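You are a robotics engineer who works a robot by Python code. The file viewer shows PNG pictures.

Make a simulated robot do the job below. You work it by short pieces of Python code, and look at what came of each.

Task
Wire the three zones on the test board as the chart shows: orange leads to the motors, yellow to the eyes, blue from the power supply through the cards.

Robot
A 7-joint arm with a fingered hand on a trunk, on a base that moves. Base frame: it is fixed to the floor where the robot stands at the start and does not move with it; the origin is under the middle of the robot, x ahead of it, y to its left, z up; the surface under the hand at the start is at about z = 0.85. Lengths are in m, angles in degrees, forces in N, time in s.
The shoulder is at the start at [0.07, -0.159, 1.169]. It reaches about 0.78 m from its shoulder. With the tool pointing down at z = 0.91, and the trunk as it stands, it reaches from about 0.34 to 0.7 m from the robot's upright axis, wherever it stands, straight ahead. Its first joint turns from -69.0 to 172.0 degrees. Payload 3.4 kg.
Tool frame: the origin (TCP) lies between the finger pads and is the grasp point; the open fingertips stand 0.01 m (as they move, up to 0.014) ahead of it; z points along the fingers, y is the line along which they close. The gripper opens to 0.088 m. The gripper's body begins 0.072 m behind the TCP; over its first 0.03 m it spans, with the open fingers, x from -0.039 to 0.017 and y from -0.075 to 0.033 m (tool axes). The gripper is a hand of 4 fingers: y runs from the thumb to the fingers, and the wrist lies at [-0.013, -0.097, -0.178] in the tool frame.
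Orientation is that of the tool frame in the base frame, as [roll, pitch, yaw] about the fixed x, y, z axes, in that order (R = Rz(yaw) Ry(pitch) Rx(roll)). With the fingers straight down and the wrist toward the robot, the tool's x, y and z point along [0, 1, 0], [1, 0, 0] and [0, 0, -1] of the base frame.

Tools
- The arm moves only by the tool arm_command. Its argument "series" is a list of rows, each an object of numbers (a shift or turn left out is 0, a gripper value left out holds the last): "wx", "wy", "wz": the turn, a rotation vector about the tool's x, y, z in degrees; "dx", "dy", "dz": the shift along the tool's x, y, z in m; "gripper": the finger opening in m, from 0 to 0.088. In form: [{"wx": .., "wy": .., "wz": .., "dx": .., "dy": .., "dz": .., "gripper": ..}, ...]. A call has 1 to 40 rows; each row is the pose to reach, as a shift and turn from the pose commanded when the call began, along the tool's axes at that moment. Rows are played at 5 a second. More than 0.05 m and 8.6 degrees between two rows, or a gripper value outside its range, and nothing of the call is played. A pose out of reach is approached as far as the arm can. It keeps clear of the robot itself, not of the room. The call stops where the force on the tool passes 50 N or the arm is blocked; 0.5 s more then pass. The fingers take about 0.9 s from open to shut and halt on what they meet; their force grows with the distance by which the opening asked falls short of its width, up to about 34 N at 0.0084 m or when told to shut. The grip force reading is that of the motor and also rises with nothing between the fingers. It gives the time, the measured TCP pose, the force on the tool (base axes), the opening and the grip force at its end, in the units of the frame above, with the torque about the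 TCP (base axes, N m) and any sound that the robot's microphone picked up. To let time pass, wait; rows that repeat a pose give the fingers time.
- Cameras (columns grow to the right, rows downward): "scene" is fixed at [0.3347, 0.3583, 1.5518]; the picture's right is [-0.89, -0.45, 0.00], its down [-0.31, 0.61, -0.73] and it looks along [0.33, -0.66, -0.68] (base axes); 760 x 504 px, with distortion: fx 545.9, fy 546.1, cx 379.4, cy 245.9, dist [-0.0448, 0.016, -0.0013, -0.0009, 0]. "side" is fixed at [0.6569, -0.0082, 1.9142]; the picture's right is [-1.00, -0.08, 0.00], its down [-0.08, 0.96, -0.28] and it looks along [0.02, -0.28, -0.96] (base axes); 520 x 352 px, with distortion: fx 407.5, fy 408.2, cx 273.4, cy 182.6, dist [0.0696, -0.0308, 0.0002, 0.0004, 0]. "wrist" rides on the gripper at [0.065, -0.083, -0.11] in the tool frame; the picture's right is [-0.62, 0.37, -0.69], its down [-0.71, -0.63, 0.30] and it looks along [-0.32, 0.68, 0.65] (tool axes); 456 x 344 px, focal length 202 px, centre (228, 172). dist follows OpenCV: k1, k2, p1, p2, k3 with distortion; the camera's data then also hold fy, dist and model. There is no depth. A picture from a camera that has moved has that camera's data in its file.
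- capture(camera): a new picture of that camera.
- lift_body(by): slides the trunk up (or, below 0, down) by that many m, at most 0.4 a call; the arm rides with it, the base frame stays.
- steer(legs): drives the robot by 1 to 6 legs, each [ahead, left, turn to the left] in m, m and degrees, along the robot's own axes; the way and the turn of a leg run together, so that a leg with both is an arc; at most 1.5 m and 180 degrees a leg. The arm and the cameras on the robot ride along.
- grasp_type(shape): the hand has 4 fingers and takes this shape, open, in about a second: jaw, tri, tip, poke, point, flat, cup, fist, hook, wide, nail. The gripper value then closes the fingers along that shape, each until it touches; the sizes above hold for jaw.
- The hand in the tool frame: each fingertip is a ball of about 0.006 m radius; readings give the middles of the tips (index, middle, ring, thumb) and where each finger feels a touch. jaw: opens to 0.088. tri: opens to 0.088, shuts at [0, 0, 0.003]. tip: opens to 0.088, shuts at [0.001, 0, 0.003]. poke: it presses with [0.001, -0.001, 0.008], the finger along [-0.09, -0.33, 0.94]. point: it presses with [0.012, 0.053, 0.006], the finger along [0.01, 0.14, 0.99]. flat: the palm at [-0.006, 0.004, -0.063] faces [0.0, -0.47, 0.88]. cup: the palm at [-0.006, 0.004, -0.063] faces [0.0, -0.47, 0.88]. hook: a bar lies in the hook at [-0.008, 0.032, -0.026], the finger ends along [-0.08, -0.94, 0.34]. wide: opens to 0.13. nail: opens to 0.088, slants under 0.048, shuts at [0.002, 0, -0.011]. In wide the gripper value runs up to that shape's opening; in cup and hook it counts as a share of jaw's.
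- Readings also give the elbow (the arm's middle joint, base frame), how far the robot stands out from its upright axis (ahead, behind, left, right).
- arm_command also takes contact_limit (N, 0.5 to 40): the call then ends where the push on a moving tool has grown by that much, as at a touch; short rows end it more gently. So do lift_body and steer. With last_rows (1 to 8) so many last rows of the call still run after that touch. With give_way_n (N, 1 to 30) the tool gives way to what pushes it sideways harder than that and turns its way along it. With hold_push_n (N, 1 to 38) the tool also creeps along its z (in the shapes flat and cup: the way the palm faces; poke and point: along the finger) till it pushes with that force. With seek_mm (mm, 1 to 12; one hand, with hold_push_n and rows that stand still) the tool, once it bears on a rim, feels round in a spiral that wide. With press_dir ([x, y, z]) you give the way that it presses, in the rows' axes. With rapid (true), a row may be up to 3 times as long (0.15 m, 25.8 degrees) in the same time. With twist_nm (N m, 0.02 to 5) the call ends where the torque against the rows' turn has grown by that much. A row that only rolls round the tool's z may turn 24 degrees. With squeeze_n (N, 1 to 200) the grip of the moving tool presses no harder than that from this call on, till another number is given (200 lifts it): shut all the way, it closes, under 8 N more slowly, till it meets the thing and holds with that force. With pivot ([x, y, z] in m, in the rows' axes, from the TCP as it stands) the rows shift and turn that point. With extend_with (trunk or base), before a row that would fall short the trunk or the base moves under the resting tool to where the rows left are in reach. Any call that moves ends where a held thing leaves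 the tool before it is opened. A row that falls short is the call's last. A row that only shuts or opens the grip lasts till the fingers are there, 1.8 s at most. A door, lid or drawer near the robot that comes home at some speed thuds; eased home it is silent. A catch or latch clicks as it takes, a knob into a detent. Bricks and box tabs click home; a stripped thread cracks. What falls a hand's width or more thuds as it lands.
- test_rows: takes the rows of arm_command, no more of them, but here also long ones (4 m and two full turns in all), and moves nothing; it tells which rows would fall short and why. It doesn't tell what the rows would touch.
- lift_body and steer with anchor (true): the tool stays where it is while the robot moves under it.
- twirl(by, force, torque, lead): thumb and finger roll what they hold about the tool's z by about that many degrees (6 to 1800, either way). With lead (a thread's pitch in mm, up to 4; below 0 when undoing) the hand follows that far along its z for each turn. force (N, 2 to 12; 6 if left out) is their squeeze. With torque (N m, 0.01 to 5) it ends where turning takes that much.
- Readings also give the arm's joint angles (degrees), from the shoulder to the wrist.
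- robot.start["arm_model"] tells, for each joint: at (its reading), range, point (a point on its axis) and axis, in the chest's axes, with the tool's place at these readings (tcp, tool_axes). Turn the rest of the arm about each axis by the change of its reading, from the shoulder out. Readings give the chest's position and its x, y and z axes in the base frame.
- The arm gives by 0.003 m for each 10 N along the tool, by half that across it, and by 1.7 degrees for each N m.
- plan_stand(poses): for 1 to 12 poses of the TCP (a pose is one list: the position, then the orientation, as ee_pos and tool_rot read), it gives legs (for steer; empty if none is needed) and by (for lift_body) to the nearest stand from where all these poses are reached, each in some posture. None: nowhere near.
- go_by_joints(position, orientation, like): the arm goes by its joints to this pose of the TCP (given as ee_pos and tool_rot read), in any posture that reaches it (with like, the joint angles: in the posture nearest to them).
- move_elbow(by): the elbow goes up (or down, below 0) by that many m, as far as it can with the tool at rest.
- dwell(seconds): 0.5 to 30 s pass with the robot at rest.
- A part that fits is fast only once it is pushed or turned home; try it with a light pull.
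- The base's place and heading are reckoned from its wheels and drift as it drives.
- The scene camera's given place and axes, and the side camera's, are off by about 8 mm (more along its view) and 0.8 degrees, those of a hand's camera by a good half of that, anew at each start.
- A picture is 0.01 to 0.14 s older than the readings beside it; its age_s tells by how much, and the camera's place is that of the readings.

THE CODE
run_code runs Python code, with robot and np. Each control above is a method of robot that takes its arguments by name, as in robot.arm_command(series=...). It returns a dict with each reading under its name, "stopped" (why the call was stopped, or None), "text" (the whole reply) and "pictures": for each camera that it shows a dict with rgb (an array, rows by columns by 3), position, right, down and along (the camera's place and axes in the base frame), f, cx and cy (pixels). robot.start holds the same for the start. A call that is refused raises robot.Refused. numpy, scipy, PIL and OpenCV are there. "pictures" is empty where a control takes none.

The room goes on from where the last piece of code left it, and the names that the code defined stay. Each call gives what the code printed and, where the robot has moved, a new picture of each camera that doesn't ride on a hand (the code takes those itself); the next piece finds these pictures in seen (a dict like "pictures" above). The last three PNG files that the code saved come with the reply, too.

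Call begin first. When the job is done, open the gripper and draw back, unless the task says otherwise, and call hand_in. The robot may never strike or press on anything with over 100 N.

Request:
begin()

```text
The code runs in /workdir/runs/start0.
time_s: 0.0
ee_pos: [0.3276, -0.5193, 1.1534]
tool_rot: [-179.9, 0.0, 90.0]
contact_force: [0.1, 0.6, 0.0]
torque: [0.0, 0.0, 0.03]
gripper_width: 0.0876
gripper_force: 0.0
shape: jaw
fingertips: [[0.0057, 0.0483, 0.0021], [-0.0083, 0.0499, 0.0028], [-0.0235, 0.0502, -0.0005], [0.0001, -0.0502, 0.0015]]
joint angles: [159.2, 14.1, -73.5, 92.7, -122.8, 67.1, 84.7]
elbow: [0.1704, -0.2527, 1.4109]
trunk travel left (down, up): [-0.792, 0.048]
robot x, y, heading: [0.0, -0.0007, -0.1]
stands out: [0.391, 0.225, 0.226, 0.571]
chest position: [-0.0003, -0.0036, 1.1694]
chest axes: [[1.0, 0.0, -0.0001], [0.0, 1.0, 0.0017], [0.0001, -0.0017, 1.0]]
at 0 s; pictures: scene, side
```

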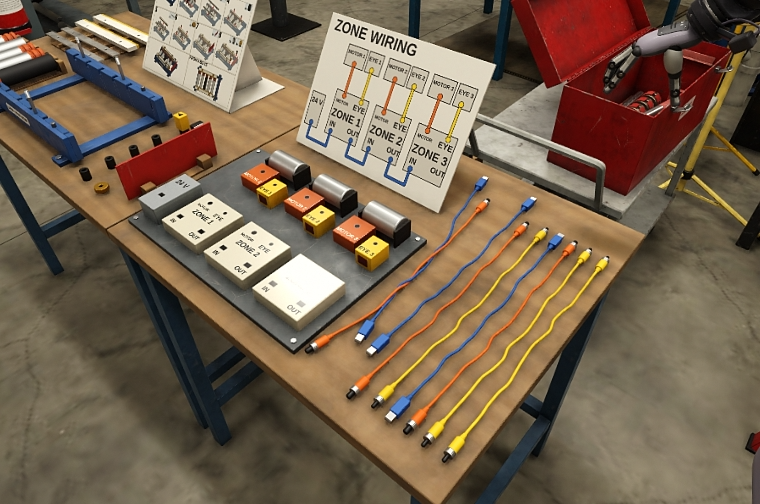

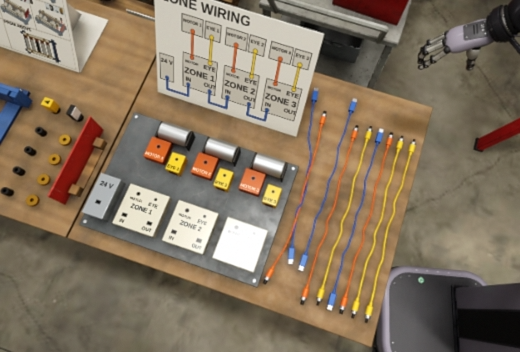

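```python
import numpy as np, cv2, json, time
from PIL import Image
s=robot.start
for k,v in s.items():
    if k=='pictures':
        for c,p in v.items():
            print(c,{a:(b if a!='rgb' else b.shape) for a,b in p.items()})
    elif k!='text': print(k,v)
def save(img,name,crop=None,scale=1):
    if crop is not None:
        x0,y0,x1,y1=crop; img=img[y0:y1,x0:x1]
    im=cv2.resize(np.ascontiguousarray(img),None,fx=scale,fy=scale,interpolation=cv2.INTER_CUBIC)
    Image.fromarray(im).save(name)
save(s['pictures']['scene']['rgb'],'a.png',(120,130,440,370),4)
save(s['pictures']['scene']['rgb'],'b.png',(280,160,640,480),4)
save(s['pictures']['side']['rgb'],'c.png',(70,0,440,340),4)
```

```text
stopped None
time_s 0.0
ee_pos [0.3276, -0.5193, 1.1534]
tool_rot [-179.9, 0.0, 90.0]
contact_force [0.1, 0.6, 0.0]
torque [0.0, 0.0, 0.03]
gripper_width 0.0876
gripper_force 0.0
shape jaw
fingertips [[0.0057, 0.0483, 0.0021], [-0.0083, 0.0499, 0.0028], [-0.0235, 0.0502, -0.0005], [0.0001, -0.0502, 0.0015]]
joint angles [159.2, 14.1, -73.5, 92.7, -122.8, 67.1, 84.7]
elbow [0.1704, -0.2527, 1.4109]
trunk travel left (down, up) [-0.792, 0.048]
robot x, y, heading [0.0, -0.0007, -0.1]
stands out [0.391, 0.225, 0.226, 0.571]
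chest position [-0.0003, -0.0036, 1.1694]
chest axes [[1.0, 0.0, -0.0001], [0.0, 1.0, 0.0017], [0.0001, -0.0017, 1.0]]
scene {'position': array([0.3347, 0.3583, 1.5518]), 'right': array([-0.8924, -0.4512,  0.    ]), 'down': array([-0.3062,  0.6056, -0.7345]), 'along': array([ 0.3314, -0.6555, -0.6786]), 'f': 545.9, 'cx': 379.4, 'cy': 245.9, 'fy': 546.1, 'dist': array([-0.0448,  0.016 , -0.0013, -0.0009,  0.    ]), 'model': 'radial', 'age_s': 0.031, 'rgb': (504, 760, 3)}
wrist {'position': array([ 0.2449, -0.4547,  1.2636]), 'right': array([ 0.3696, -0.62  ,  0.6922]), 'down': array([-0.6291, -0.7151, -0.3047]), 'along': array([ 0.6839, -0.3228, -0.6543]), 'f': 202.4, 'cx': 228.0, 'cy': 172.0, 'age_s': 0.043, 'rgb': (344, 456, 3)}
side {'position': array([ 0.6569, -0.0082,  1.9142]), 'right': array([-0.9968, -0.0794,  0.    ]), 'down': array([-0.0762,  0.9559, -0.2837]), 'along': array([ 0.0225, -0.2828, -0.9589]), 'f': 407.5, 'cx': 273.4, 'cy': 182.6, 'fy': 408.2, 'dist': array([ 0.0696, -0.0308,  0.0002,  0.0004,  0.    ]), 'model': 'radial', 'age_s': 0.046, 'rgb': (352, 520, 3)}
arm_model {'at': [159.18, 14.13, -73.48, 92.7, -122.78, 67.07, 84.65], 'range': [[-66.0, 170.0], [-23.0, 147.0], [-147.0, 147.0], [2.0, 144.0], [-164.0, 164.0], [-115.0, 115.0], [-172.0, 172.0]], 'point': [[0.0699, -0.0902, 0.0004], [0.0699, -0.1568, 0.0005], [0.0988, -0.1772, 0.0766], [0.1715, -0.2513, 0.2451], [0.1972, -0.3453, 0.2368], [0.2302, -0.5277, 0.1652], [0.2633, -0.5278, 0.1212]], 'axis': [[0.0, -1.0, 0.0017], [0.9347, -0.0006, -0.3554], [0.3447, -0.2425, 0.9068], [0.9208, 0.2753, -0.2763], [0.1662, -0.9178, -0.3606], [0.7952, -0.0915, 0.5994], [0.6018, -0.0017, -0.7987]], 'slides': [False, False, False, False, False, False, False], 'tcp': [0.327, -0.5155, -0.0127], 'tool_axes': [[-0.0003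, 1.0, -0.0023], [1.0, 0.0003, -0.0001], [-0.0001, -0.0023, -1.0]]}
at 0 s; pictures: a.png, b.png, c.png
```

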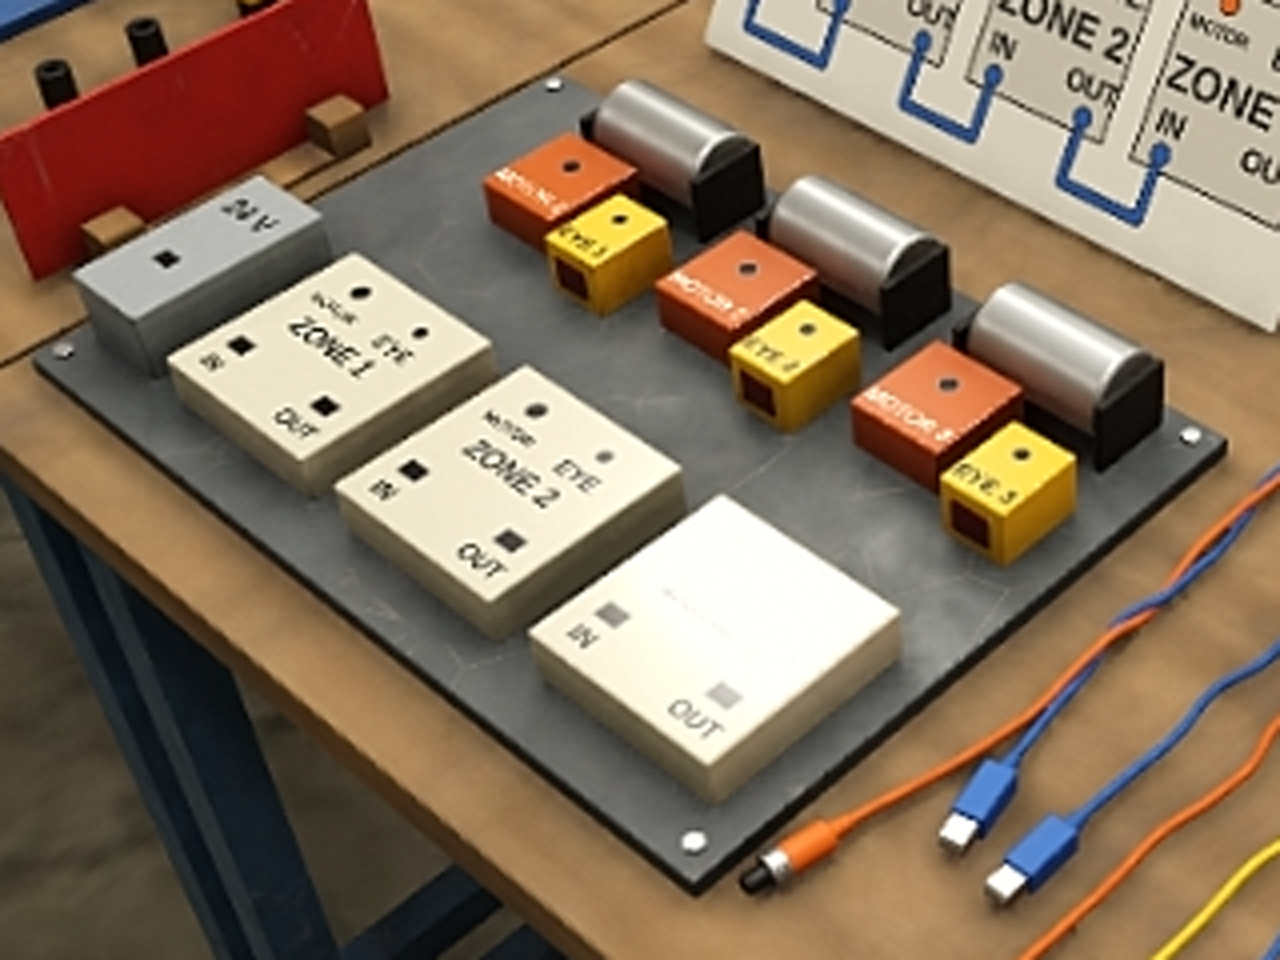

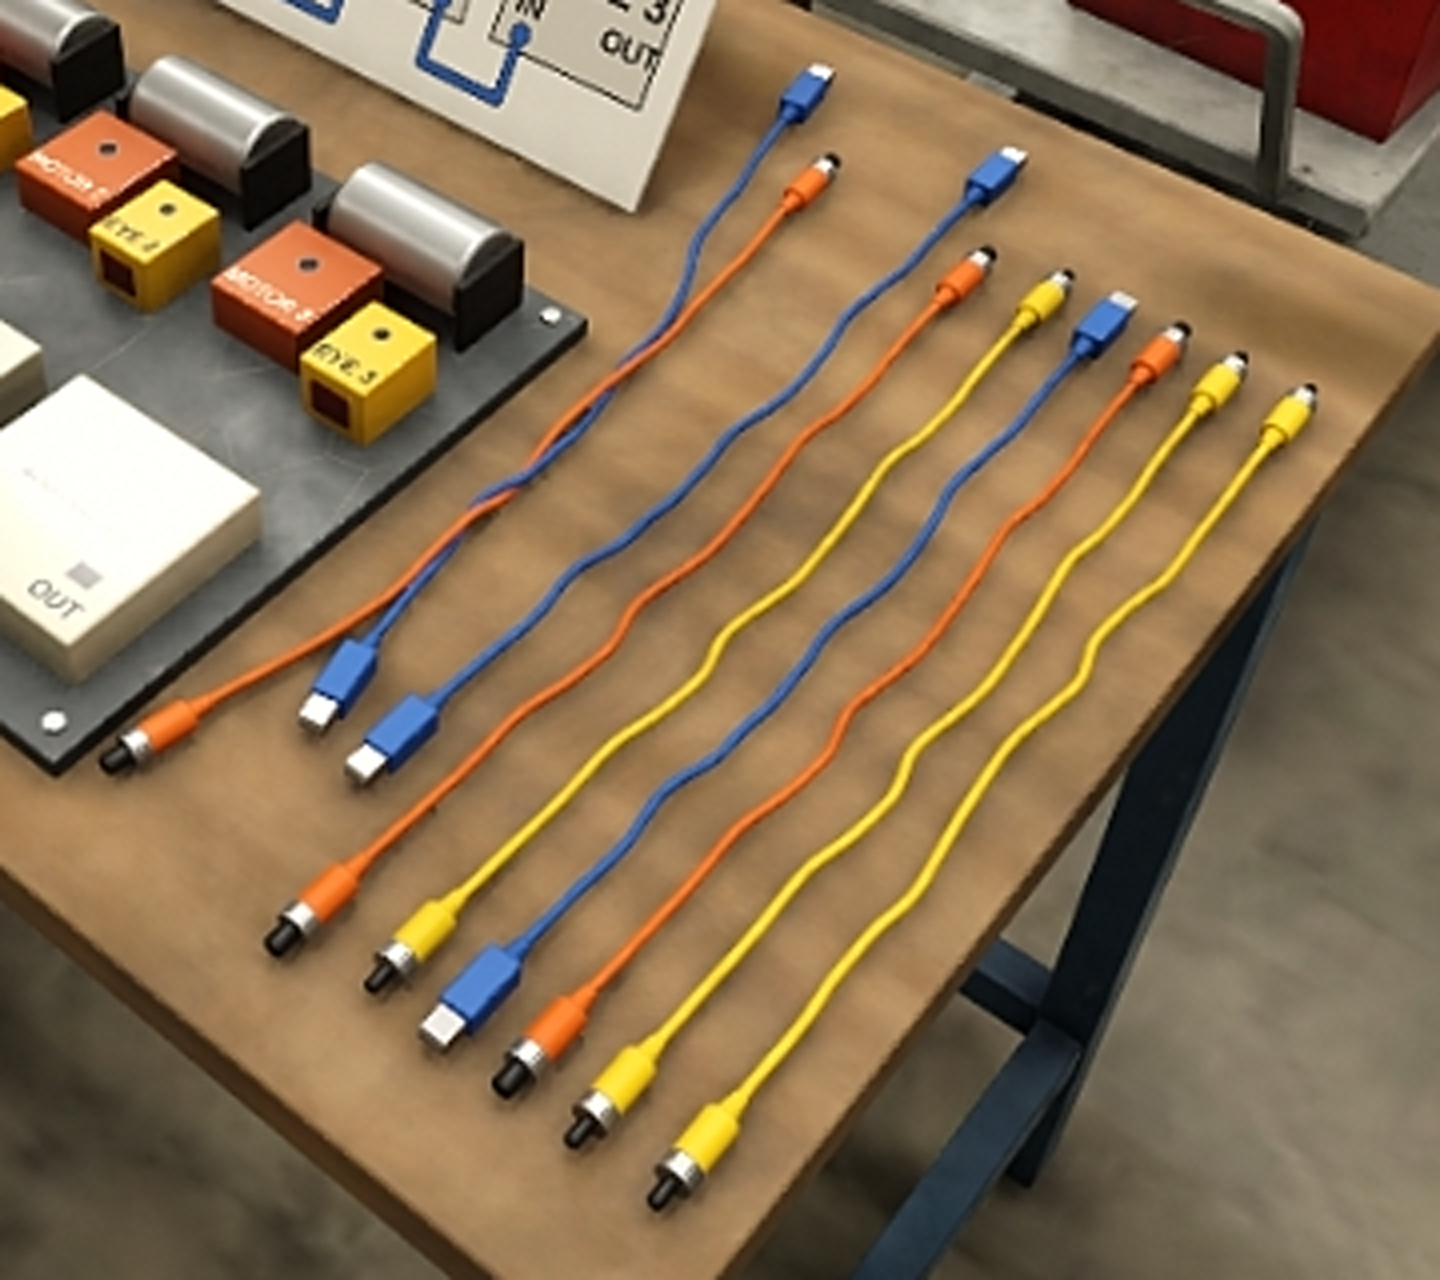

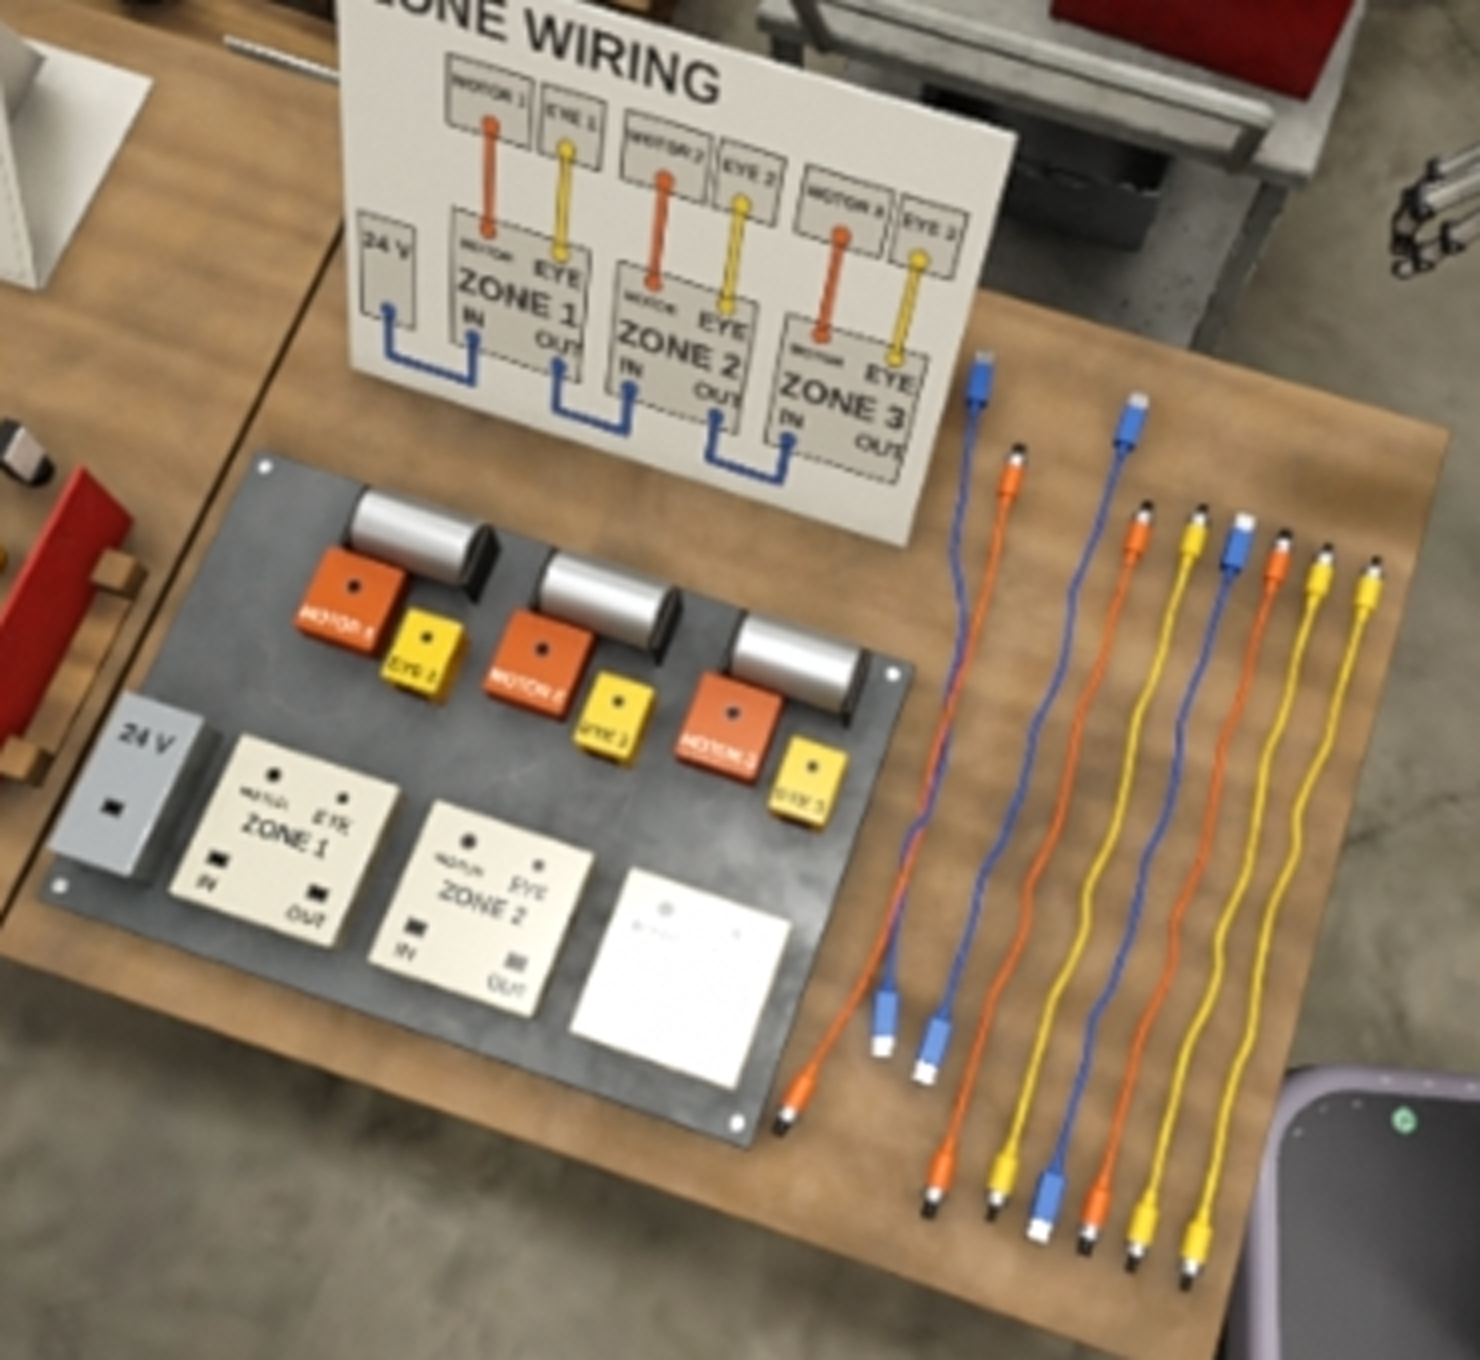

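```python
from scipy.spatial.transform import Rotation as Rot
from scipy.optimize import least_squares
np.set_printoptions(precision=4,suppress=True,linewidth=160)
def K(p): return np.array([[p['f'],0,p['cx']],[0,p.get('fy',p['f']),p['cy']],[0,0,1.]])
def Rc(p): return np.array([p['right'],p['down'],p['along']],float)
def D(p): return np.array(p.get('dist',np.zeros(5)),float)
def proj(p,X):
    X=np.atleast_2d(X).astype(float)
    c=(X-p['position'])@Rc(p).T
    x=c[:,0]/c[:,2];y=c[:,1]/c[:,2];k1,k2,p1,p2,k3=D(p);r2=x*x+y*y
    f=1+k1*r2+k2*r2*r2+k3*r2**3
    xd=x*f+2*p1*x*y+p2*(r2+2*x*x); yd=y*f+p1*(r2+2*y*y)+2*p2*x*y
    return np.stack([xd*p['f']+p['cx'],yd*p.get('fy',p['f'])+p['cy']],1).squeeze()
def ray(p,uv):
    u=cv2.undistortPoints(np.array(uv,float).reshape(-1,1,2),K(p),D(p)).reshape(-1,2)
    d=np.c_[u,np.ones(len(u))]@Rc(p)
    return (d/np.linalg.norm(d,axis=1,keepdims=True)).squeeze()
def onz(p,uv,z):
    d=np.atleast_2d(ray(p,uv)); t=(z-p['position'][2])/d[:,2]
    return (p['position']+d*t[:,None]).squeeze()
def tri(obs):
    A=np.zeros((3,3));b=np.zeros(3)
    for p,uv in obs:
        d=ray(p,uv);M=np.eye(3)-np.outer(d,d);A+=M;b+=M@p['position']
    X=np.linalg.solve(A,b)
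    return X,[np.round(proj(p,X)-uv,1) for p,uv in obs]
S0=s['pictures']['scene'];D0=s['pictures']['side']
def A_(x,y): return ((x+.5)/4-.5+120,(y+.5)/4-.5+130)
def B_(x,y): return ((x+.5)/4-.5+280,(y+.5)/4-.5+160)
def C_(x,y): return ((x+.5)/4-.5+70,(y+.5)/4-.5)
pts={'PS':(A_(167,258),C_(112,806)),
'Z1M':(A_(360,292),C_(273,774)),'Z1E':(A_(420,332),C_(342,797)),'Z1I':(A_(240,345),C_(217,859)),'Z1O':(A_(324,405),C_(317,892)),
'Z2M':(A_(536,410),C_(468,840)),'Z2E':(A_(604,456),C_(538,864)),'Z2I':(A_(412,470),C_(414,927)),'Z2O':(A_(510,541),C_(515,961)),
'M1':(A_(570,166),C_(354,585)),'E1':(A_(619,218),C_(427,637)),'M2':(A_(747,268),C_(542,649)),'E2':(A_(807,328),C_(618,701)),'M3':(A_(948,384),C_(732,713)),'E3':(A_(1020,454),C_(811,766)),
'sc1':(A_(553,85),C_(264,466)),'sc2':(A_(63,350),C_(59,885)),'sc3':(A_(693,841),C_(737,1122)),'sc4':(A_(1191,435),C_(892,673)),
'O1a':(B_(165,725),C_(797,1090)),'B1a':(B_(345,675),C_(885,1012)),'B2a':(B_(403,730),C_(933,1040)),'O2a':(B_(328,893),C_(940,1168)),'Y1a':(B_(425,928),C_(1003,1170)),
'B3a':(B_(480,988),C_(1048,1195)),'O3a':(B_(555,1028),C_(1097,1202)),'Y2a':(B_(625,1075),C_(1142,1218)),'Y3a':(B_(708,1135),C_(1196,1238)),
'B1b':(B_(805,95),C_(980,382)),'O1b':(B_(808,185),C_(1011,480)),'B2b':(B_(993,175),C_(1131,425)),'O2b':(B_(960,280),C_(1137,538)),'Y1b':(B_(1043,300),C_(1194,538)),
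'B3b':(B_(1102,325),C_(1237,550)),'O3b':(B_(1158,355),C_(1277,562)),'Y2b':(B_(1220,383),C_(1320,577)),'Y3b':(B_(1290,415),C_(1368,592)),
'tabFR':((646,231),C_(1449,432)),'chartBR':((440,213),C_(905,547)),'chartTR':((495,64),C_(1018,133)),'chartBL':((297,141),C_(352,368)),
}
P={}
for k,(a,b) in pts.items():
    X,e=tri([(S0,a),(D0,b)]);P[k]=X;print(k,X,e)
save(s['pictures']['wrist']['rgb'],'a.png',None,3)
```

```text
PS [ 1.1291 -0.2282  0.88  ] [array([-0.5,  0. ]), array([ 0.3, -0.2])]
Z1M [ 1.0342 -0.2604  0.8688] [array([-0.8,  0.1]), array([ 0.5, -0.4])]
Z1E [ 0.9867 -0.2486  0.8688] [array([-0.9,  0.1]), array([ 0.6, -0.4])]
Z1I [ 1.0605 -0.2013  0.868 ] [array([-0.7,  0.1]), array([ 0.4, -0.3])]
Z1O [ 0.9928 -0.1846  0.8685] [array([-0.7,  0.1]), array([ 0.4, -0.3])]
Z2M [ 0.9002 -0.2265  0.8689] [array([-1.1,  0.2]), array([ 0.7, -0.5])]
Z2E [ 0.8526 -0.2143  0.869 ] [array([-1.2,  0.2]), array([ 0.7, -0.5])]
Z2I [ 0.927  -0.1673  0.8679] [array([-1.1,  0.1]), array([ 0.7, -0.5])]
Z2O [ 0.8595 -0.151   0.8664] [array([-1.3,  0.2]), array([ 0.8, -0.6])]
M1 [ 1.0017 -0.3958  0.8715] [array([-0.8,  0.1]), array([ 0.5, -0.3])]
E1 [ 0.9446 -0.3605  0.8787] [array([-1.1,  0.2]), array([ 0.7, -0.5])]
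M2 [ 0.8677 -0.3607  0.8725] [array([-1.4,  0.2]), array([ 0.9, -0.6])]
E2 [ 0.8112 -0.3266  0.8787] [array([-1.6,  0.3]), array([ 1. , -0.7])]
M3 [ 0.7345 -0.3269  0.8719] [array([-2.1,  0.4]), array([ 1.3, -0.8])]
E3 [ 0.6786 -0.2931  0.8772] [array([-2.3,  0.4]), array([ 1.4, -0.8])]
sc1 [ 1.0885 -0.4913  0.8425] [array([-0.8,  0.1]), array([ 0.6, -0.4])]
sc2 [ 1.1717 -0.1815  0.8379] [array([-0.5,  0. ]), array([ 0.3, -0.2])]
sc3 [ 0.7091 -0.0642  0.8387] [array([-1.8,  0.3]), array([ 1. , -0.7])]
sc4 [ 0.6279 -0.3731  0.8449] [array([-2.7,  0.5]), array([ 1.7, -0.9])]
O1a [ 0.672 -0.088  0.83 ] [array([-2.2,  0.4]), array([ 1.2, -0.8])]
B1a [ 0.6178 -0.1424  0.8324] [array([-2.5,  0.5]), array([ 1.4, -0.9])]
B2a [ 0.5844 -0.1275  0.8319] [array([-3.2,  0.6]), array([ 1.8, -1.1])]
O2a [ 0.5757 -0.0477  0.8285] [array([-3. ,  0.6]), array([ 1.6, -1. ])]
Y1a [ 0.5354 -0.0498  0.8298] [array([-3.2,  0.6]), array([ 1.7, -1. ])]
B3a [ 0.5061 -0.0369  0.8283] [array([-3.2,  0.6]), array([ 1.6, -1. ])]
O3a [ 0.4748 -0.0352  0.8268] [array([-3.2,  0.6]), array([ 1.6, -0.9])]
Y2a [ 0.4453 -0.0285  0.8272] [array([-4. ,  0.7]), array([ 2. , -1.1])]
Y3a [ 0.4107 -0.0197  0.8275] [array([-4.5,  0.8]), array([ 2.3, -1.2])]
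B1b [ 0.5781 -0.602   0.8426] [array([-2.7,  0.6]), array([ 1.9, -1. ])]
O1b [ 0.5512 -0.5261  0.8434] [array([-3.2,  0.7]), array([ 2.1, -1.1])]
B2b [ 0.4671 -0.5747  0.8457] [array([-3.4,  0.8]), array([ 2.3, -1.1])]
O2b [ 0.4597 -0.4885  0.8431] [array([-3.7,  0.8]), array([ 2.4, -1.1])]
Y1b [ 0.4193 -0.4915  0.8435] [array([-4. ,  0.9]), array([ 2.6, -1.1])]
B3b [ 0.3892 -0.4839  0.8453] [array([-4.2,  0.9]), array([ 2.8, -1.2])]
O3b [ 0.3603 -0.4782  0.8423] [array([-4.4,  0.9]), array([ 2.9, -1.2])]
Y2b [ 0.3304 -0.4684  0.8449] [array([-5.,  1.]), array([ 3.2, -1.2])]
Y3b [ 0.2974 -0.4591  0.8464] [array([-5.4,  1.1]), array([ 3.5, -1.3])]
tabFR [ 0.2381 -0.5848  0.8502] [array([-6.5,  1.4]), array([ 4.4, -1.6])]
chartBR [ 0.6228 -0.4718  0.8374] [array([-3.6,  0.7]), array([ 2.4, -1.3])]
chartTR [ 0.5856 -0.6114  1.1105] [array([-1.8,  0.6]), array([ 1.4, -0.8])]
chartBL [ 1.04   -0.5799  0.8334] [array([-1.7,  0.2]), array([ 1.2, -0.8])]
at 0 s; pictures: a.png
```

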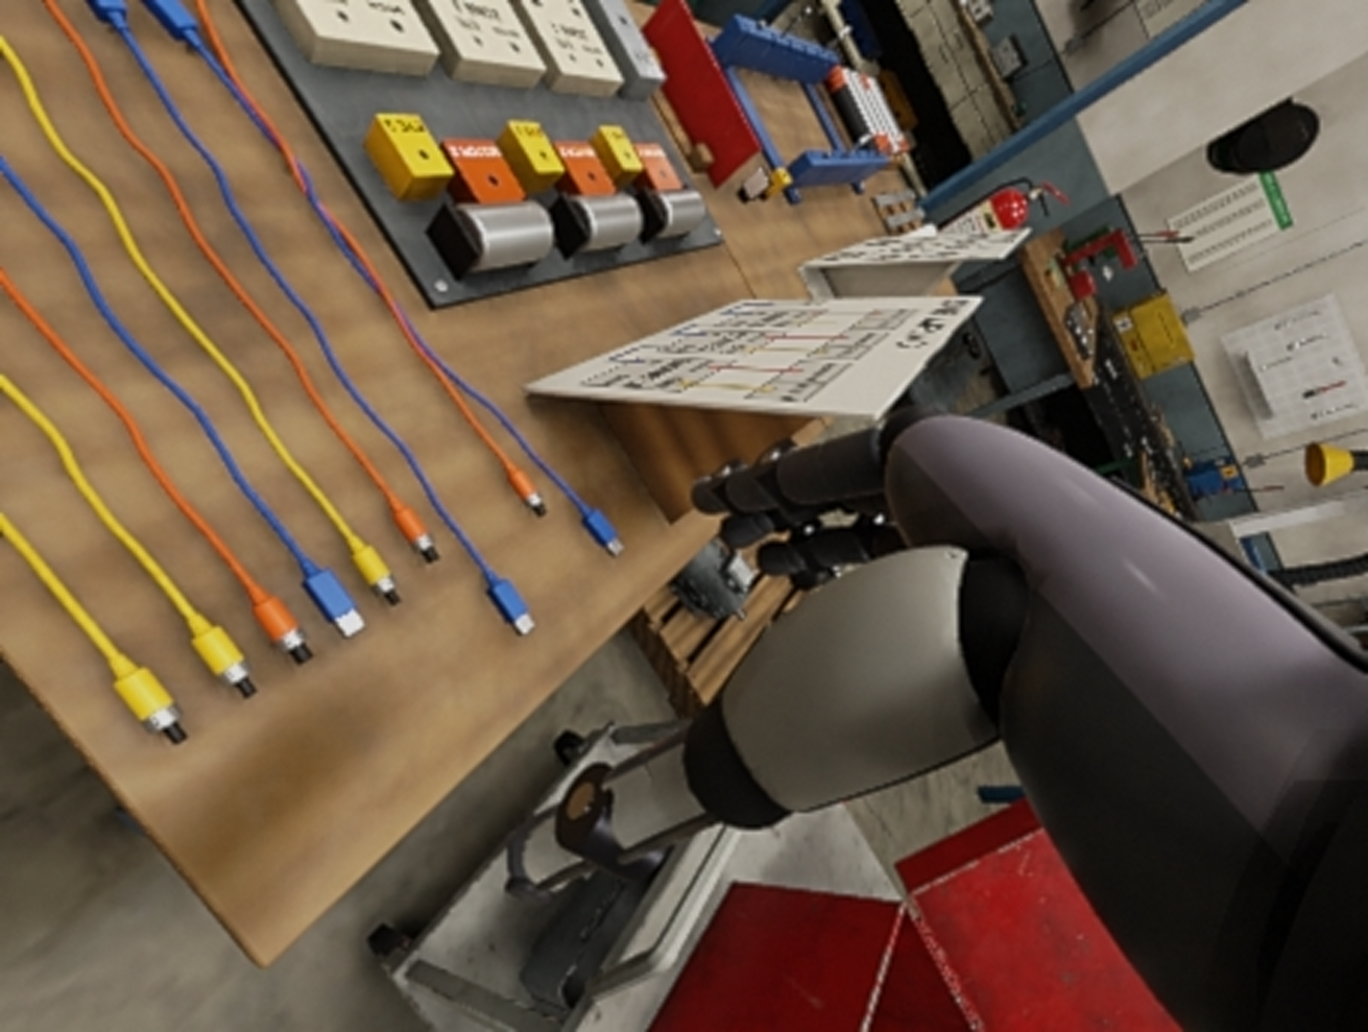

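```python
import pickle,os
ST={'r':robot.start}
def upd(r):
    if 'ee_pos' in r: ST['r']=r
    return r
def pose(r=None):
    r=r or ST['r']
    return np.array(r['ee_pos'],float),Rot.from_euler('xyz',r['tool_rot'],degrees=True).as_matrix()
def eul(R): return Rot.from_matrix(R).as_euler('xyz',degrees=True)
def rep(r=None,tag=''):
    r=r or ST['r']
    print(tag,'t',r.get('time_s'),'p',r['ee_pos'],'rot',r['tool_rot'],'F',r['contact_force'],'T',r.get('torque'),'w',r['gripper_width'],'gf',r['gripper_force'],'q',r['joint angles'],'STOP:' if r['stopped'] else '',r['stopped'] or '')
def mkrows(p0,R0,wps,step=0.03,astep=6,grip=None):
    rows=[];pa,Ra=p0,R0
    for (pb,Rb) in wps:
        pb=np.array(pb,float)
        if Rb is None: Rb=Ra
        rv=Rot.from_matrix(Ra.T@Rb).as_rotvec()
        n=max(1,int(np.ceil(max(np.linalg.norm(pb-pa)/step,np.degrees(np.linalg.norm(rv))/astep))))
        for i in range(1,n+1):
            t=i/n;p=pa+(pb-pa)*t;R=Ra@Rot.from_rotvec(rv*t).as_matrix()
            d=R0.T@(p-p0);w=Rot.from_matrix(R0.T@R).as_rotvec(degrees=True)
            row=dict(dx=float(d[0]),dy=float(d[1]),dz=float(d[2]),wx=float(w[0]),wy=float(w[1]),wz=float(w[2]))
            if grip is not None: row['gripper']=grip
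            rows.append(row)
        pa,Ra=pb,Rb
    return rows
def test(p,R):
    p0,R0=pose(); rows=mkrows(p0,R0,[(p,R)],0.05,8)
    return robot.test_rows(series=rows[:40])['text']
def move(p,R=None,step=0.03,astep=6,grip=None,quiet=False,**kw):
    for it in range(5):
        p0,R0=pose()
        rows=mkrows(p0,R0,[(p,R)],step,astep,grip)
        r=upd(robot.arm_command(series=rows[:40],**kw))
        if len(rows)<=40 or r['stopped']: break
    if not quiet: rep(r)
    return r
Rdown=np.array([[0,1,0],[1,0,0],[0,0,-1.]]).T
print(test([0.45,-0.1,1.15],Rdown))
r=move([0.45,-0.1,1.15],Rdown)
print(r['text']); print(r.keys()); print(r['pictures'].keys())
```

```text
would fall short: row 5, 6, 7, 8, 9 (row 5: the arm would meet the robot's body; short by 0.025 m and 0.0 degrees; another posture of the arm reaches the last pose; with extend_with the robot looks for a place from which the rows are in reach)
fingertips at the last pose, as now bent (base frame): [[0.498, -0.094, 1.15], [0.499, -0.108, 1.149], [0.499, -0.122, 1.152], [0.399, -0.099, 1.15]]
 t 2.7 p [0.3851, -0.3227, 1.1527] rot [-179.9, 0.0, 90.0] F [-0.6, -0.4, 0.7] T [-0.05, -0.03, -0.02] w 0.0876 gf 0.1 q [163.0, -20.3, -56.1, 123.1, -111.4, 57.6, 93.8]  
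time_s: 2.7
ee_pos: [0.3851, -0.3227, 1.1527]
tool_rot: [-179.9, 0.0, 90.0]
contact_force: [-0.6, -0.4, 0.7]
torque: [-0.05, -0.03, -0.02]
gripper_width: 0.0876
gripper_force: 0.1
shape: jaw
fingertips: [[0.0057, 0.0483, 0.0021], [-0.0083, 0.0499, 0.0028], [-0.0235, 0.0502, -0.0005], [0.0001, -0.0502, 0.0015]]
joint angles: [163.0, -20.3, -56.1, 123.1, -111.4, 57.6, 93.8]
elbow: [0.1674, -0.0815, 1.4241]
out of reach, approached as far as the arm can: row 8 (row 8: the arm would meet the robot's body; short by 0.031 m and 0.0 degrees)
joints allow a turn about the tool's z of: [0.0, -180.0]
trunk travel left (down, up): [-0.792, 0.048]
robot x, y, heading: [0.0, -0.0007, -0.1]
stands out: [0.449, 0.225, 0.226, 0.376]
chest position: [0.001, -0.0006, 1.1688]
chest axes: [[1.0, 0.0, -0.0002], [0.0, 1.0, 0.0009], [0.0002, -0.0009, 1.0]]
dict_keys(['stopped', 'text', 'time_s', 'ee_pos', 'tool_rot', 'contact_force', 'torque', 'gripper_width', 'gripper_force', 'shape', 'fingertips', 'joint angles', 'elbow', 'out of reach, approached as far as the arm can', "joints allow a turn about the tool's z of", 'trunk travel left (down, up)', 'robot x, y, heading', 'stands out', 'chest position', 'chest axes', 'pictures'])
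dict_keys([])
at 3 s; pictures: scene, side
```

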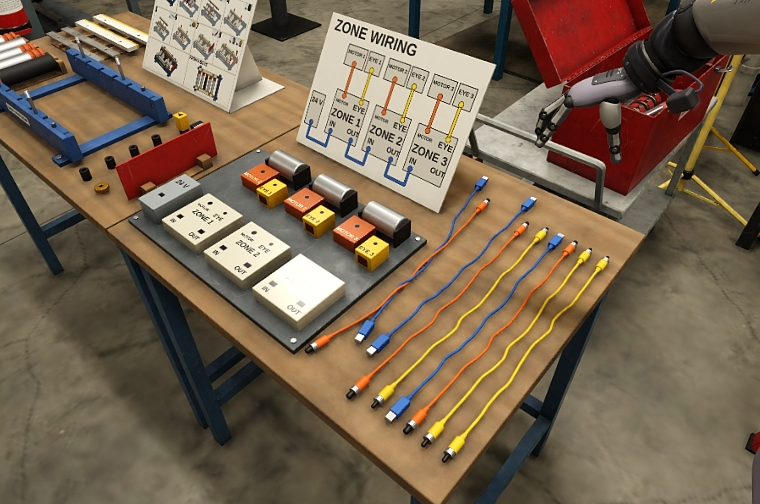

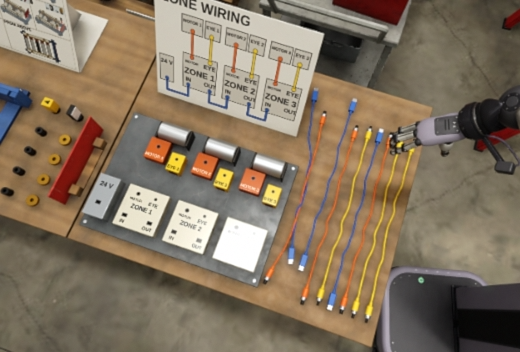

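```python
AM=robot.start['arm_model']
q0=np.array(AM['at']);PT=np.array(AM['point']);AX=np.array(AM['axis']);AX=AX/np.linalg.norm(AX,axis=1,keepdims=True)
RNG=np.array(AM['range']);T0p=np.array(AM['tcp']);T0R=np.array(AM['tool_axes']).T
u_,_,v_=np.linalg.svd(T0R);T0R=u_@v_
def rodr(a,t):
    Kx=np.array([[0,-a[2],a[1]],[a[2],0,-a[0]],[-a[1],a[0],0]]);return np.eye(3)+np.sin(t)*Kx+(1-np.cos(t))*Kx@Kx
def fk(q,full=False):
    R=np.eye(3);t=np.zeros(3);pts=[];axs=[]
    for i in range(7):
        pts.append(R@PT[i]+t);axs.append(R@AX[i])
        Ri=rodr(AX[i],np.radians(q[i]-q0[i]));t=R@(PT[i]-Ri@PT[i])+t;R=R@Ri
    if full: return R@T0p+t,R@T0R,np.array(pts),np.array(axs)
    return R@T0p+t,R@T0R
def chest(r=None):
    r=r or ST['r'];return np.array(r['chest position']),np.array(r['chest axes']).T
r=ST['r'];cp,cR=chest();p,R=fk(r['joint angles']);print(cp+cR@p,eul(cR@R),r['ee_pos'])
p,R,pts_,axs_=fk([0,0,0,0,0,0,0],True);print(p,'\n',R,'\n',pts_,'\n',axs_)
print((pts_-p)@R, axs_@R)
ims=[]
for sh in ['tri','tip','nail']:
    r=upd(robot.grasp_type(shape=sh));print(sh,r['fingertips'],r['gripper_width'])
    for g in [0.04,0.016]:
        r=upd(robot.arm_command(series=[dict(gripper=g)]));print(g,r['fingertips'],r['gripper_width'])
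    w=robot.capture(camera='wrist')['pictures']['wrist'];c=robot.capture(camera='scene')['pictures']['scene']
    a=cv2.resize(w['rgb'],None,fx=1.5,fy=1.5,interpolation=cv2.INTER_CUBIC);b=cv2.resize(c['rgb'][20:192,520:748],None,fx=3,fy=3,interpolation=cv2.INTER_CUBIC)
    ims.append(np.hstack([a,b]))
Image.fromarray(np.vstack(ims)).save('a.png')
```

```text
[ 0.3857 -0.3195  1.1531] [-179.984    -0.0619   90.029 ] [0.3851, -0.3227, 1.1527]
[ 0.0401 -0.1455 -0.7718] 
 [[ 0.0001  0.7986 -0.6019]
 [ 1.     -0.0011 -0.0012]
 [-0.0016 -0.6019 -0.7986]] 
 [[ 0.0699 -0.0902  0.0004]
 [ 0.0699 -0.1568  0.0005]
 [ 0.0699 -0.157  -0.0834]
 [ 0.0413 -0.1573 -0.2792]
 [ 0.0699 -0.1574 -0.3728]
 [ 0.0698 -0.1578 -0.5715]
 [ 0.0698 -0.1578 -0.6265]] 
 [[ 0.     -1.      0.0017]
 [-1.      0.     -0.    ]
 [-0.     -0.0016 -1.    ]
 [ 0.      1.     -0.0017]
 [-0.0001 -0.0017 -1.    ]
 [-0.     -1.      0.0017]
 [-0.     -0.0017 -1.    ]]
[[ 0.054  -0.441  -0.6347]
 [-0.0126 -0.441  -0.6347]
 [-0.0126 -0.3905 -0.5677]
 [-0.0127 -0.2955 -0.3941]
 [-0.0126 -0.2164 -0.3366]
 [-0.0126 -0.0968 -0.1778]
 [-0.0126 -0.0637 -0.1339]] [[-1.      0.0001 -0.0001]
 [-0.0001 -0.7986  0.6019]
 [ 0.      0.6018  0.7986]
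 [ 1.     -0.0001  0.0001]
 [-0.0001  0.6018  0.7986]
 [-1.      0.0001 -0.0001]
 [-0.      0.6019  0.7986]]
tri [[0.0066, 0.0486, 0.0012], [-0.0072, 0.0495, 0.0021], [-0.0212, -0.006, -0.0422], [0.0001, -0.0502, 0.0015]] 0.0862
0.04 [[0.0073, 0.0255, 0.0033], [-0.007, 0.0258, 0.0038], [-0.0213, -0.0058, -0.0459], [-0.0002, -0.0253, 0.0021]] 0.0393
0.016 [[0.0065, 0.0138, 0.0026], [-0.007, 0.0139, 0.0041], [-0.0213, -0.0058, -0.0459], [0.0006, -0.0154, 0.0015]] 0.0158
tip [[0.0014, 0.0491, 0.0019], [-0.0062, -0.0037, -0.0367], [-0.0213, -0.0058, -0.0459], [0.0007, -0.0505, 0.001]] 0.0875
0.04 [[-0.0003, 0.0248, 0.0031], [-0.0066, -0.0034, -0.0401], [-0.0215, -0.0054, -0.0469], [-0.0006, -0.0258, 0.0025]] 0.0385
0.016 [[-0.0012, 0.0123, 0.0038], [-0.0074, -0.0029, -0.0386], [-0.0206, -0.0059, -0.0461], [-0.0004, -0.0149, 0.0036]] 0.013
nail [[0.0005, 0.0477, 0.0029], [-0.0074, -0.0029, -0.0386], [-0.0206, -0.0059, -0.0461], [-0.0002, -0.0489, 0.0011]] 0.0764
0.04 [[0.0012, 0.0263, -0.0101], [-0.0074, -0.0029, -0.0386], [-0.0212, -0.0066, -0.0477], [0.0015, -0.0261, -0.0116]] 0.0404
0.016 [[0.0022, 0.0134, -0.0111], [-0.0071, -0.0036, -0.0402], [-0.0216, -0.0058, -0.046], [0.0022, -0.0143, -0.0119]] 0.0164
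at 14 s; pictures: scene, side, a.png
```

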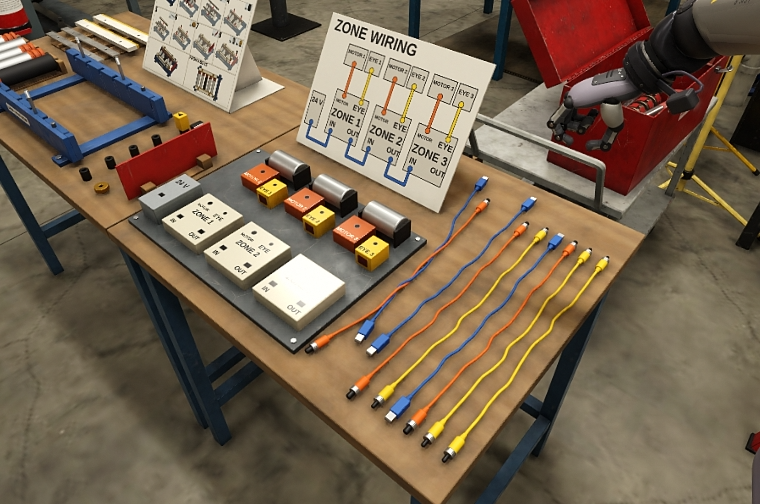

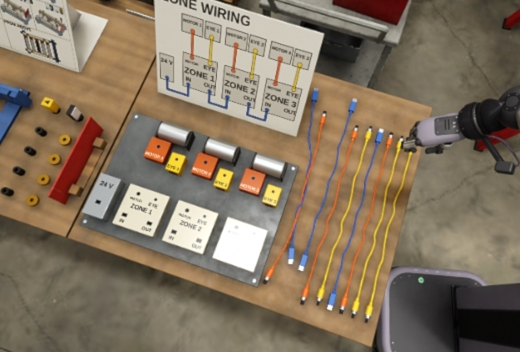

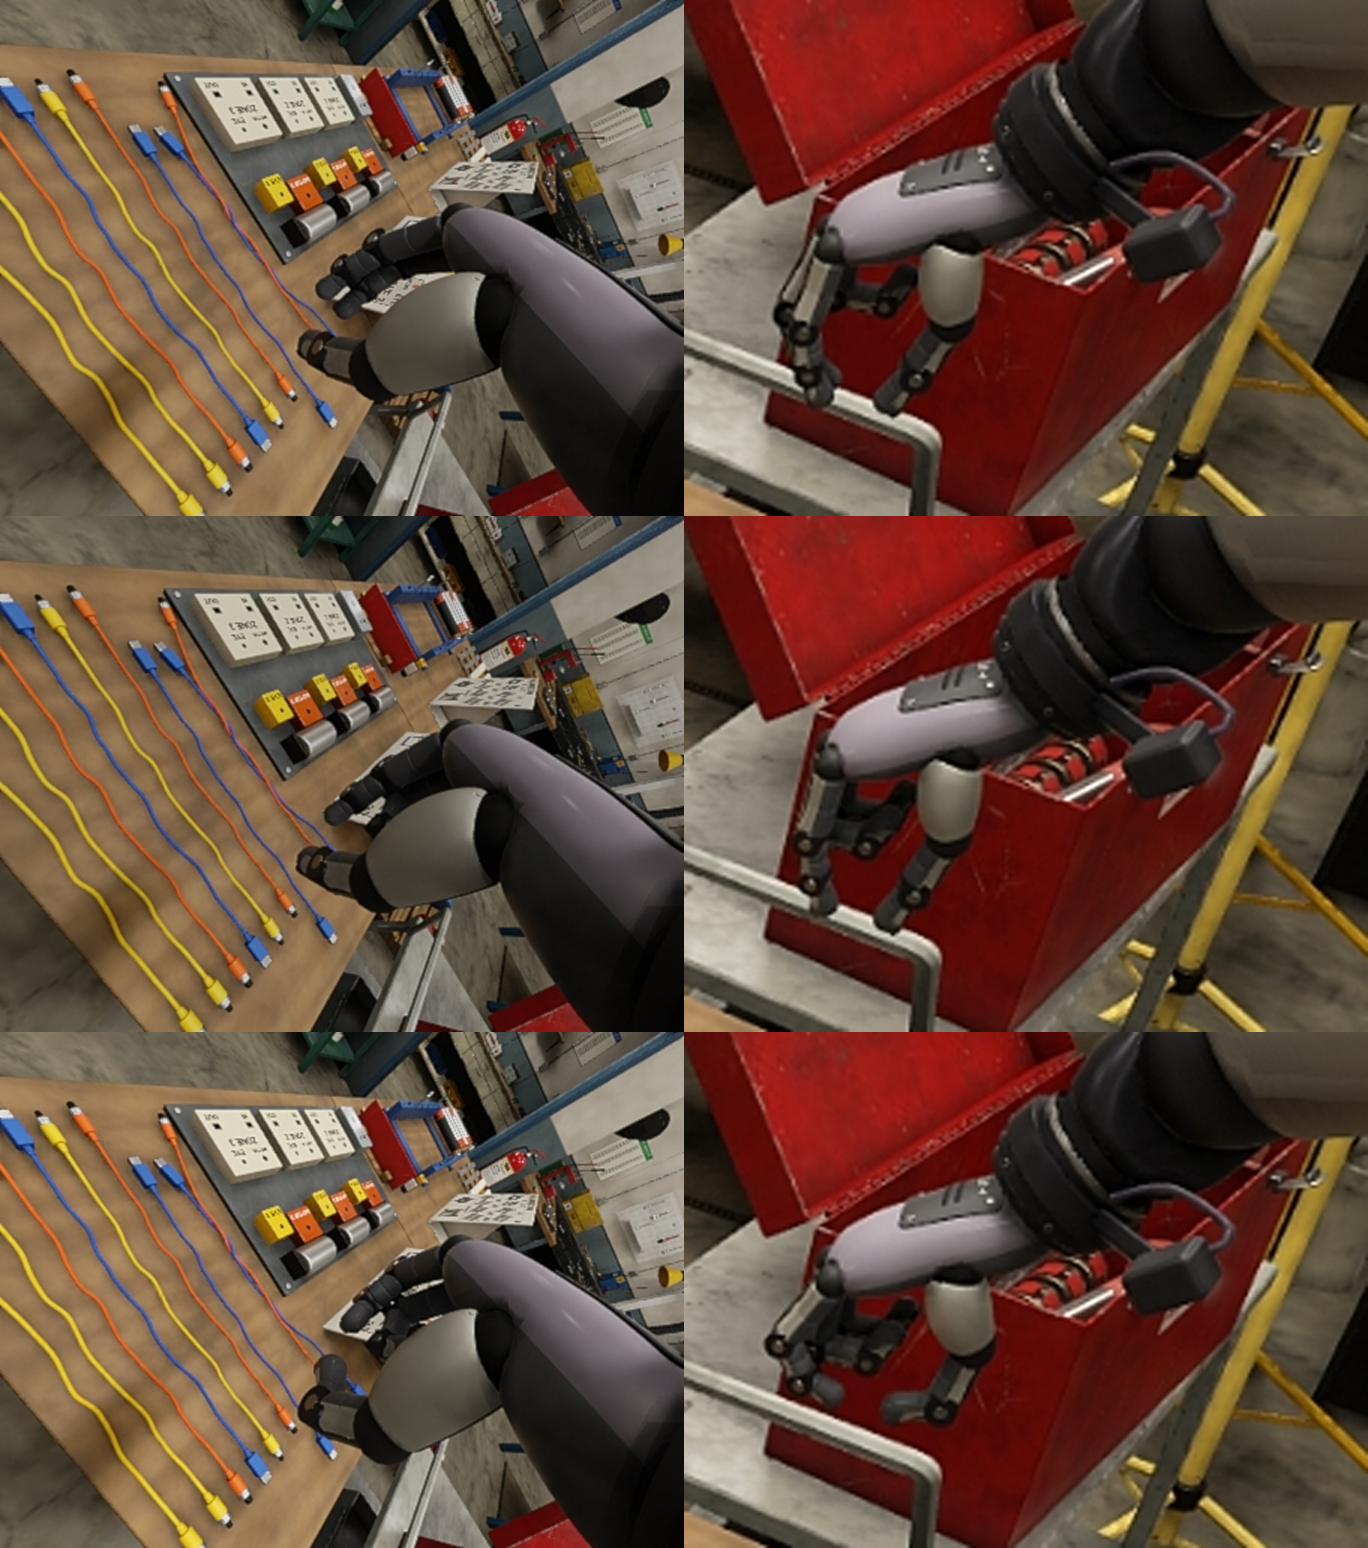

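```python
r=upd(robot.grasp_type(shape='tip'))
def ik(p,R,qi,it=60,qref=None,lim=3):
    q=np.array(qi,float)
    lo=RNG[:,0]+lim;hi=RNG[:,1]-lim
    for k in range(it):
        pc,Rcur,pts,axs=fk(q,True)
        e=np.r_[p-pc,0.25*Rot.from_matrix(R@Rcur.T).as_rotvec()]
        if np.linalg.norm(e)<2e-4 and (qref is None or k>15): return q,True
        J=np.vstack([np.cross(axs,pc-pts).T,0.25*axs.T])
        act=np.ones(7)
        for _ in range(3):
            Ja=J*act;Ji=Ja.T@np.linalg.inv(Ja@Ja.T+1e-4*np.eye(6));dq=Ji@e
            if qref is not None and k<15: dq+=(np.eye(7)-Ji@Ja)@(act*np.radians(qref-q))*0.3
            m=np.abs(dq).max()
            if m>0.4:dq*=0.4/m
            qn=q+np.degrees(dq);bad=((qn<lo)|(qn>hi))&(act>0)
            if not bad.any():break
            act[bad]=0;q=np.where(bad,np.clip(qn,lo,hi),q)
        q=np.clip(q+np.degrees(dq),lo,hi)
    return q,np.linalg.norm(e)<1e-3
rng=np.random.default_rng(0)
def iks(p,R,n=20):
    out=[]
    for i in range(n):
        q,ok=ik(p,R,RNG[:,0]+(RNG[:,1]-RNG[:,0])*rng.uniform(0.15,0.85,7),40)
        if ok: out.append(q)
    return out
print('floor corners scene',[onz(S0,uv,0)[:2] for uv in [(0,503),(0,250),(380,503),(759,503)]])
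print('floor corners side',[onz(D0,uv,0)[:2] for uv in [(0,351),(260,351),(519,351)]])
for z in (0.2,0.3,0.4): print('base corner',z,onz(D0,(385,275),z),onz(D0,(378,345),z),onz(D0,(440,267),z))
print('table corner',onz(S0,(440,503),0.83),onz(S0,(108,232),0.83),onz(D0,(68,238),0.83),onz(D0,(360,342),0.83))
# look to the left with the wrist camera
p,R=pose()
print(test([0.42,-0.35,1.2],Rot.from_euler('z',45,degrees=True).as_matrix()@R))
```

```text
floor corners scene [array([1.5633, 0.2959]), array([ 2.5093, -0.3933]), array([ 0.613 , -0.1967]), array([-0.3484, -0.6684])]
floor corners side [array([1.802 , 0.2627]), array([0.6995, 0.1874]), array([-0.4001,  0.0885])]
base corner 0.2 [ 0.2122 -0.1588  0.2   ] [0.241  0.1073 0.2   ] [-0.0093 -0.2102  0.2   ]
base corner 0.3 [ 0.2382 -0.15    0.3   ] [0.2653 0.1005 0.3   ] [ 0.0296 -0.1984  0.3   ]
base corner 0.4 [ 0.2641 -0.1412  0.4   ] [0.2896 0.0938 0.4   ] [ 0.0685 -0.1866  0.4   ]
table corner [0.3944 0.0652 0.83  ] [ 1.1952 -0.1279  0.83  ] [ 1.2084 -0.1341  0.83  ] [0.4377 0.062  0.83  ]
every row is in reach
fingertips at the last pose, as now bent (base frame): [[0.453, -0.319, 1.199], [0.422, -0.36, 1.24], [0.43, -0.372, 1.247], [0.384, -0.388, 1.2]]
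at 15 s; pictures: scene, side
```

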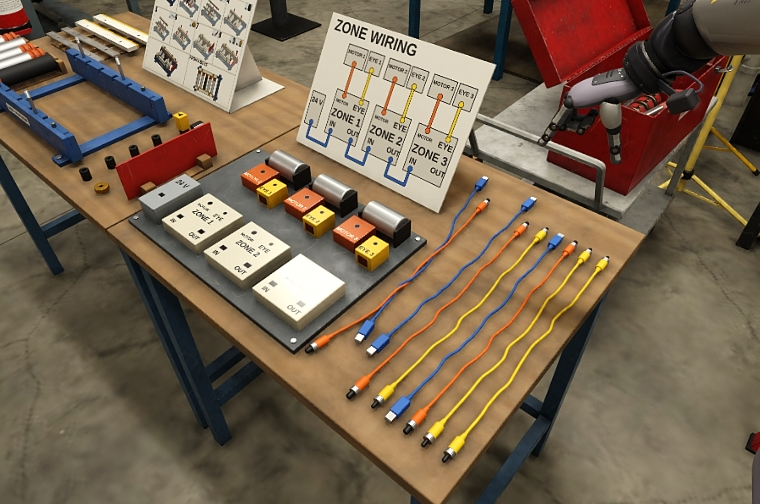

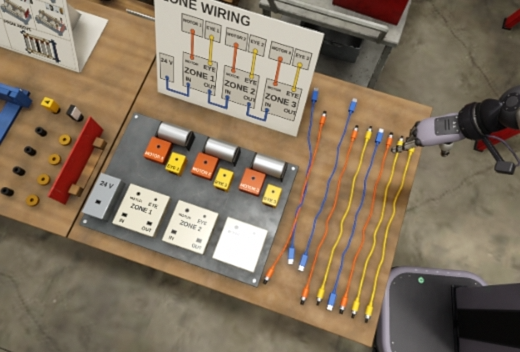

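```python
def Rz(a): return Rot.from_euler('z',a,degrees=True).as_matrix()
def Rx(a): return Rot.from_euler('x',a,degrees=True).as_matrix()
def Ry(a): return Rot.from_euler('y',a,degrees=True).as_matrix()
LOG=[]
def cap(c='wrist'):
    r=robot.capture(camera=c);p=r['pictures'][c];p=dict(p)
    if 'ee_pos' in r: upd(r)
    p['tool']=pose();p['base']=ST['r']['robot x, y, heading'];p['cam']=c;p['q']=ST['r']['joint angles'];p['tips']=ST['r']['fingertips']
    LOG.append(p);p['id']=len(LOG)-1
    return p
R1=Rz(30)@Rx(50)@Rdown
print(test([0.5,-0.15,1.15],R1))
r=move([0.5,-0.15,1.15],R1)
w=cap();print(w['along'],w['position']);save(w['rgb'],'a.png',None,3)
print(robot.capture(camera='wrist').keys())
```

```text
every row is in reach
fingertips at the last pose, as now bent (base frame): [[0.539, -0.128, 1.15], [0.514, -0.184, 1.171], [0.519, -0.198, 1.165], [0.456, -0.177, 1.151]]
 t 18.0 p [0.5003, -0.1521, 1.1494] rot [179.9, -50.0, 120.1] F [0.3, 0.0, 0.6] T [0.01, -0.01, -0.04] w 0.0877 gf 0.0 q [142.2, 1.5, -29.5, 85.9, -107.1, 90.2, 118.4]  
[ 0.447   0.5958 -0.6672] [ 0.4492 -0.2294  1.2703]
dict_keys(['stopped', 'text', 'taken', 'pictures'])
at 18 s; pictures: scene, side, a.png
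```

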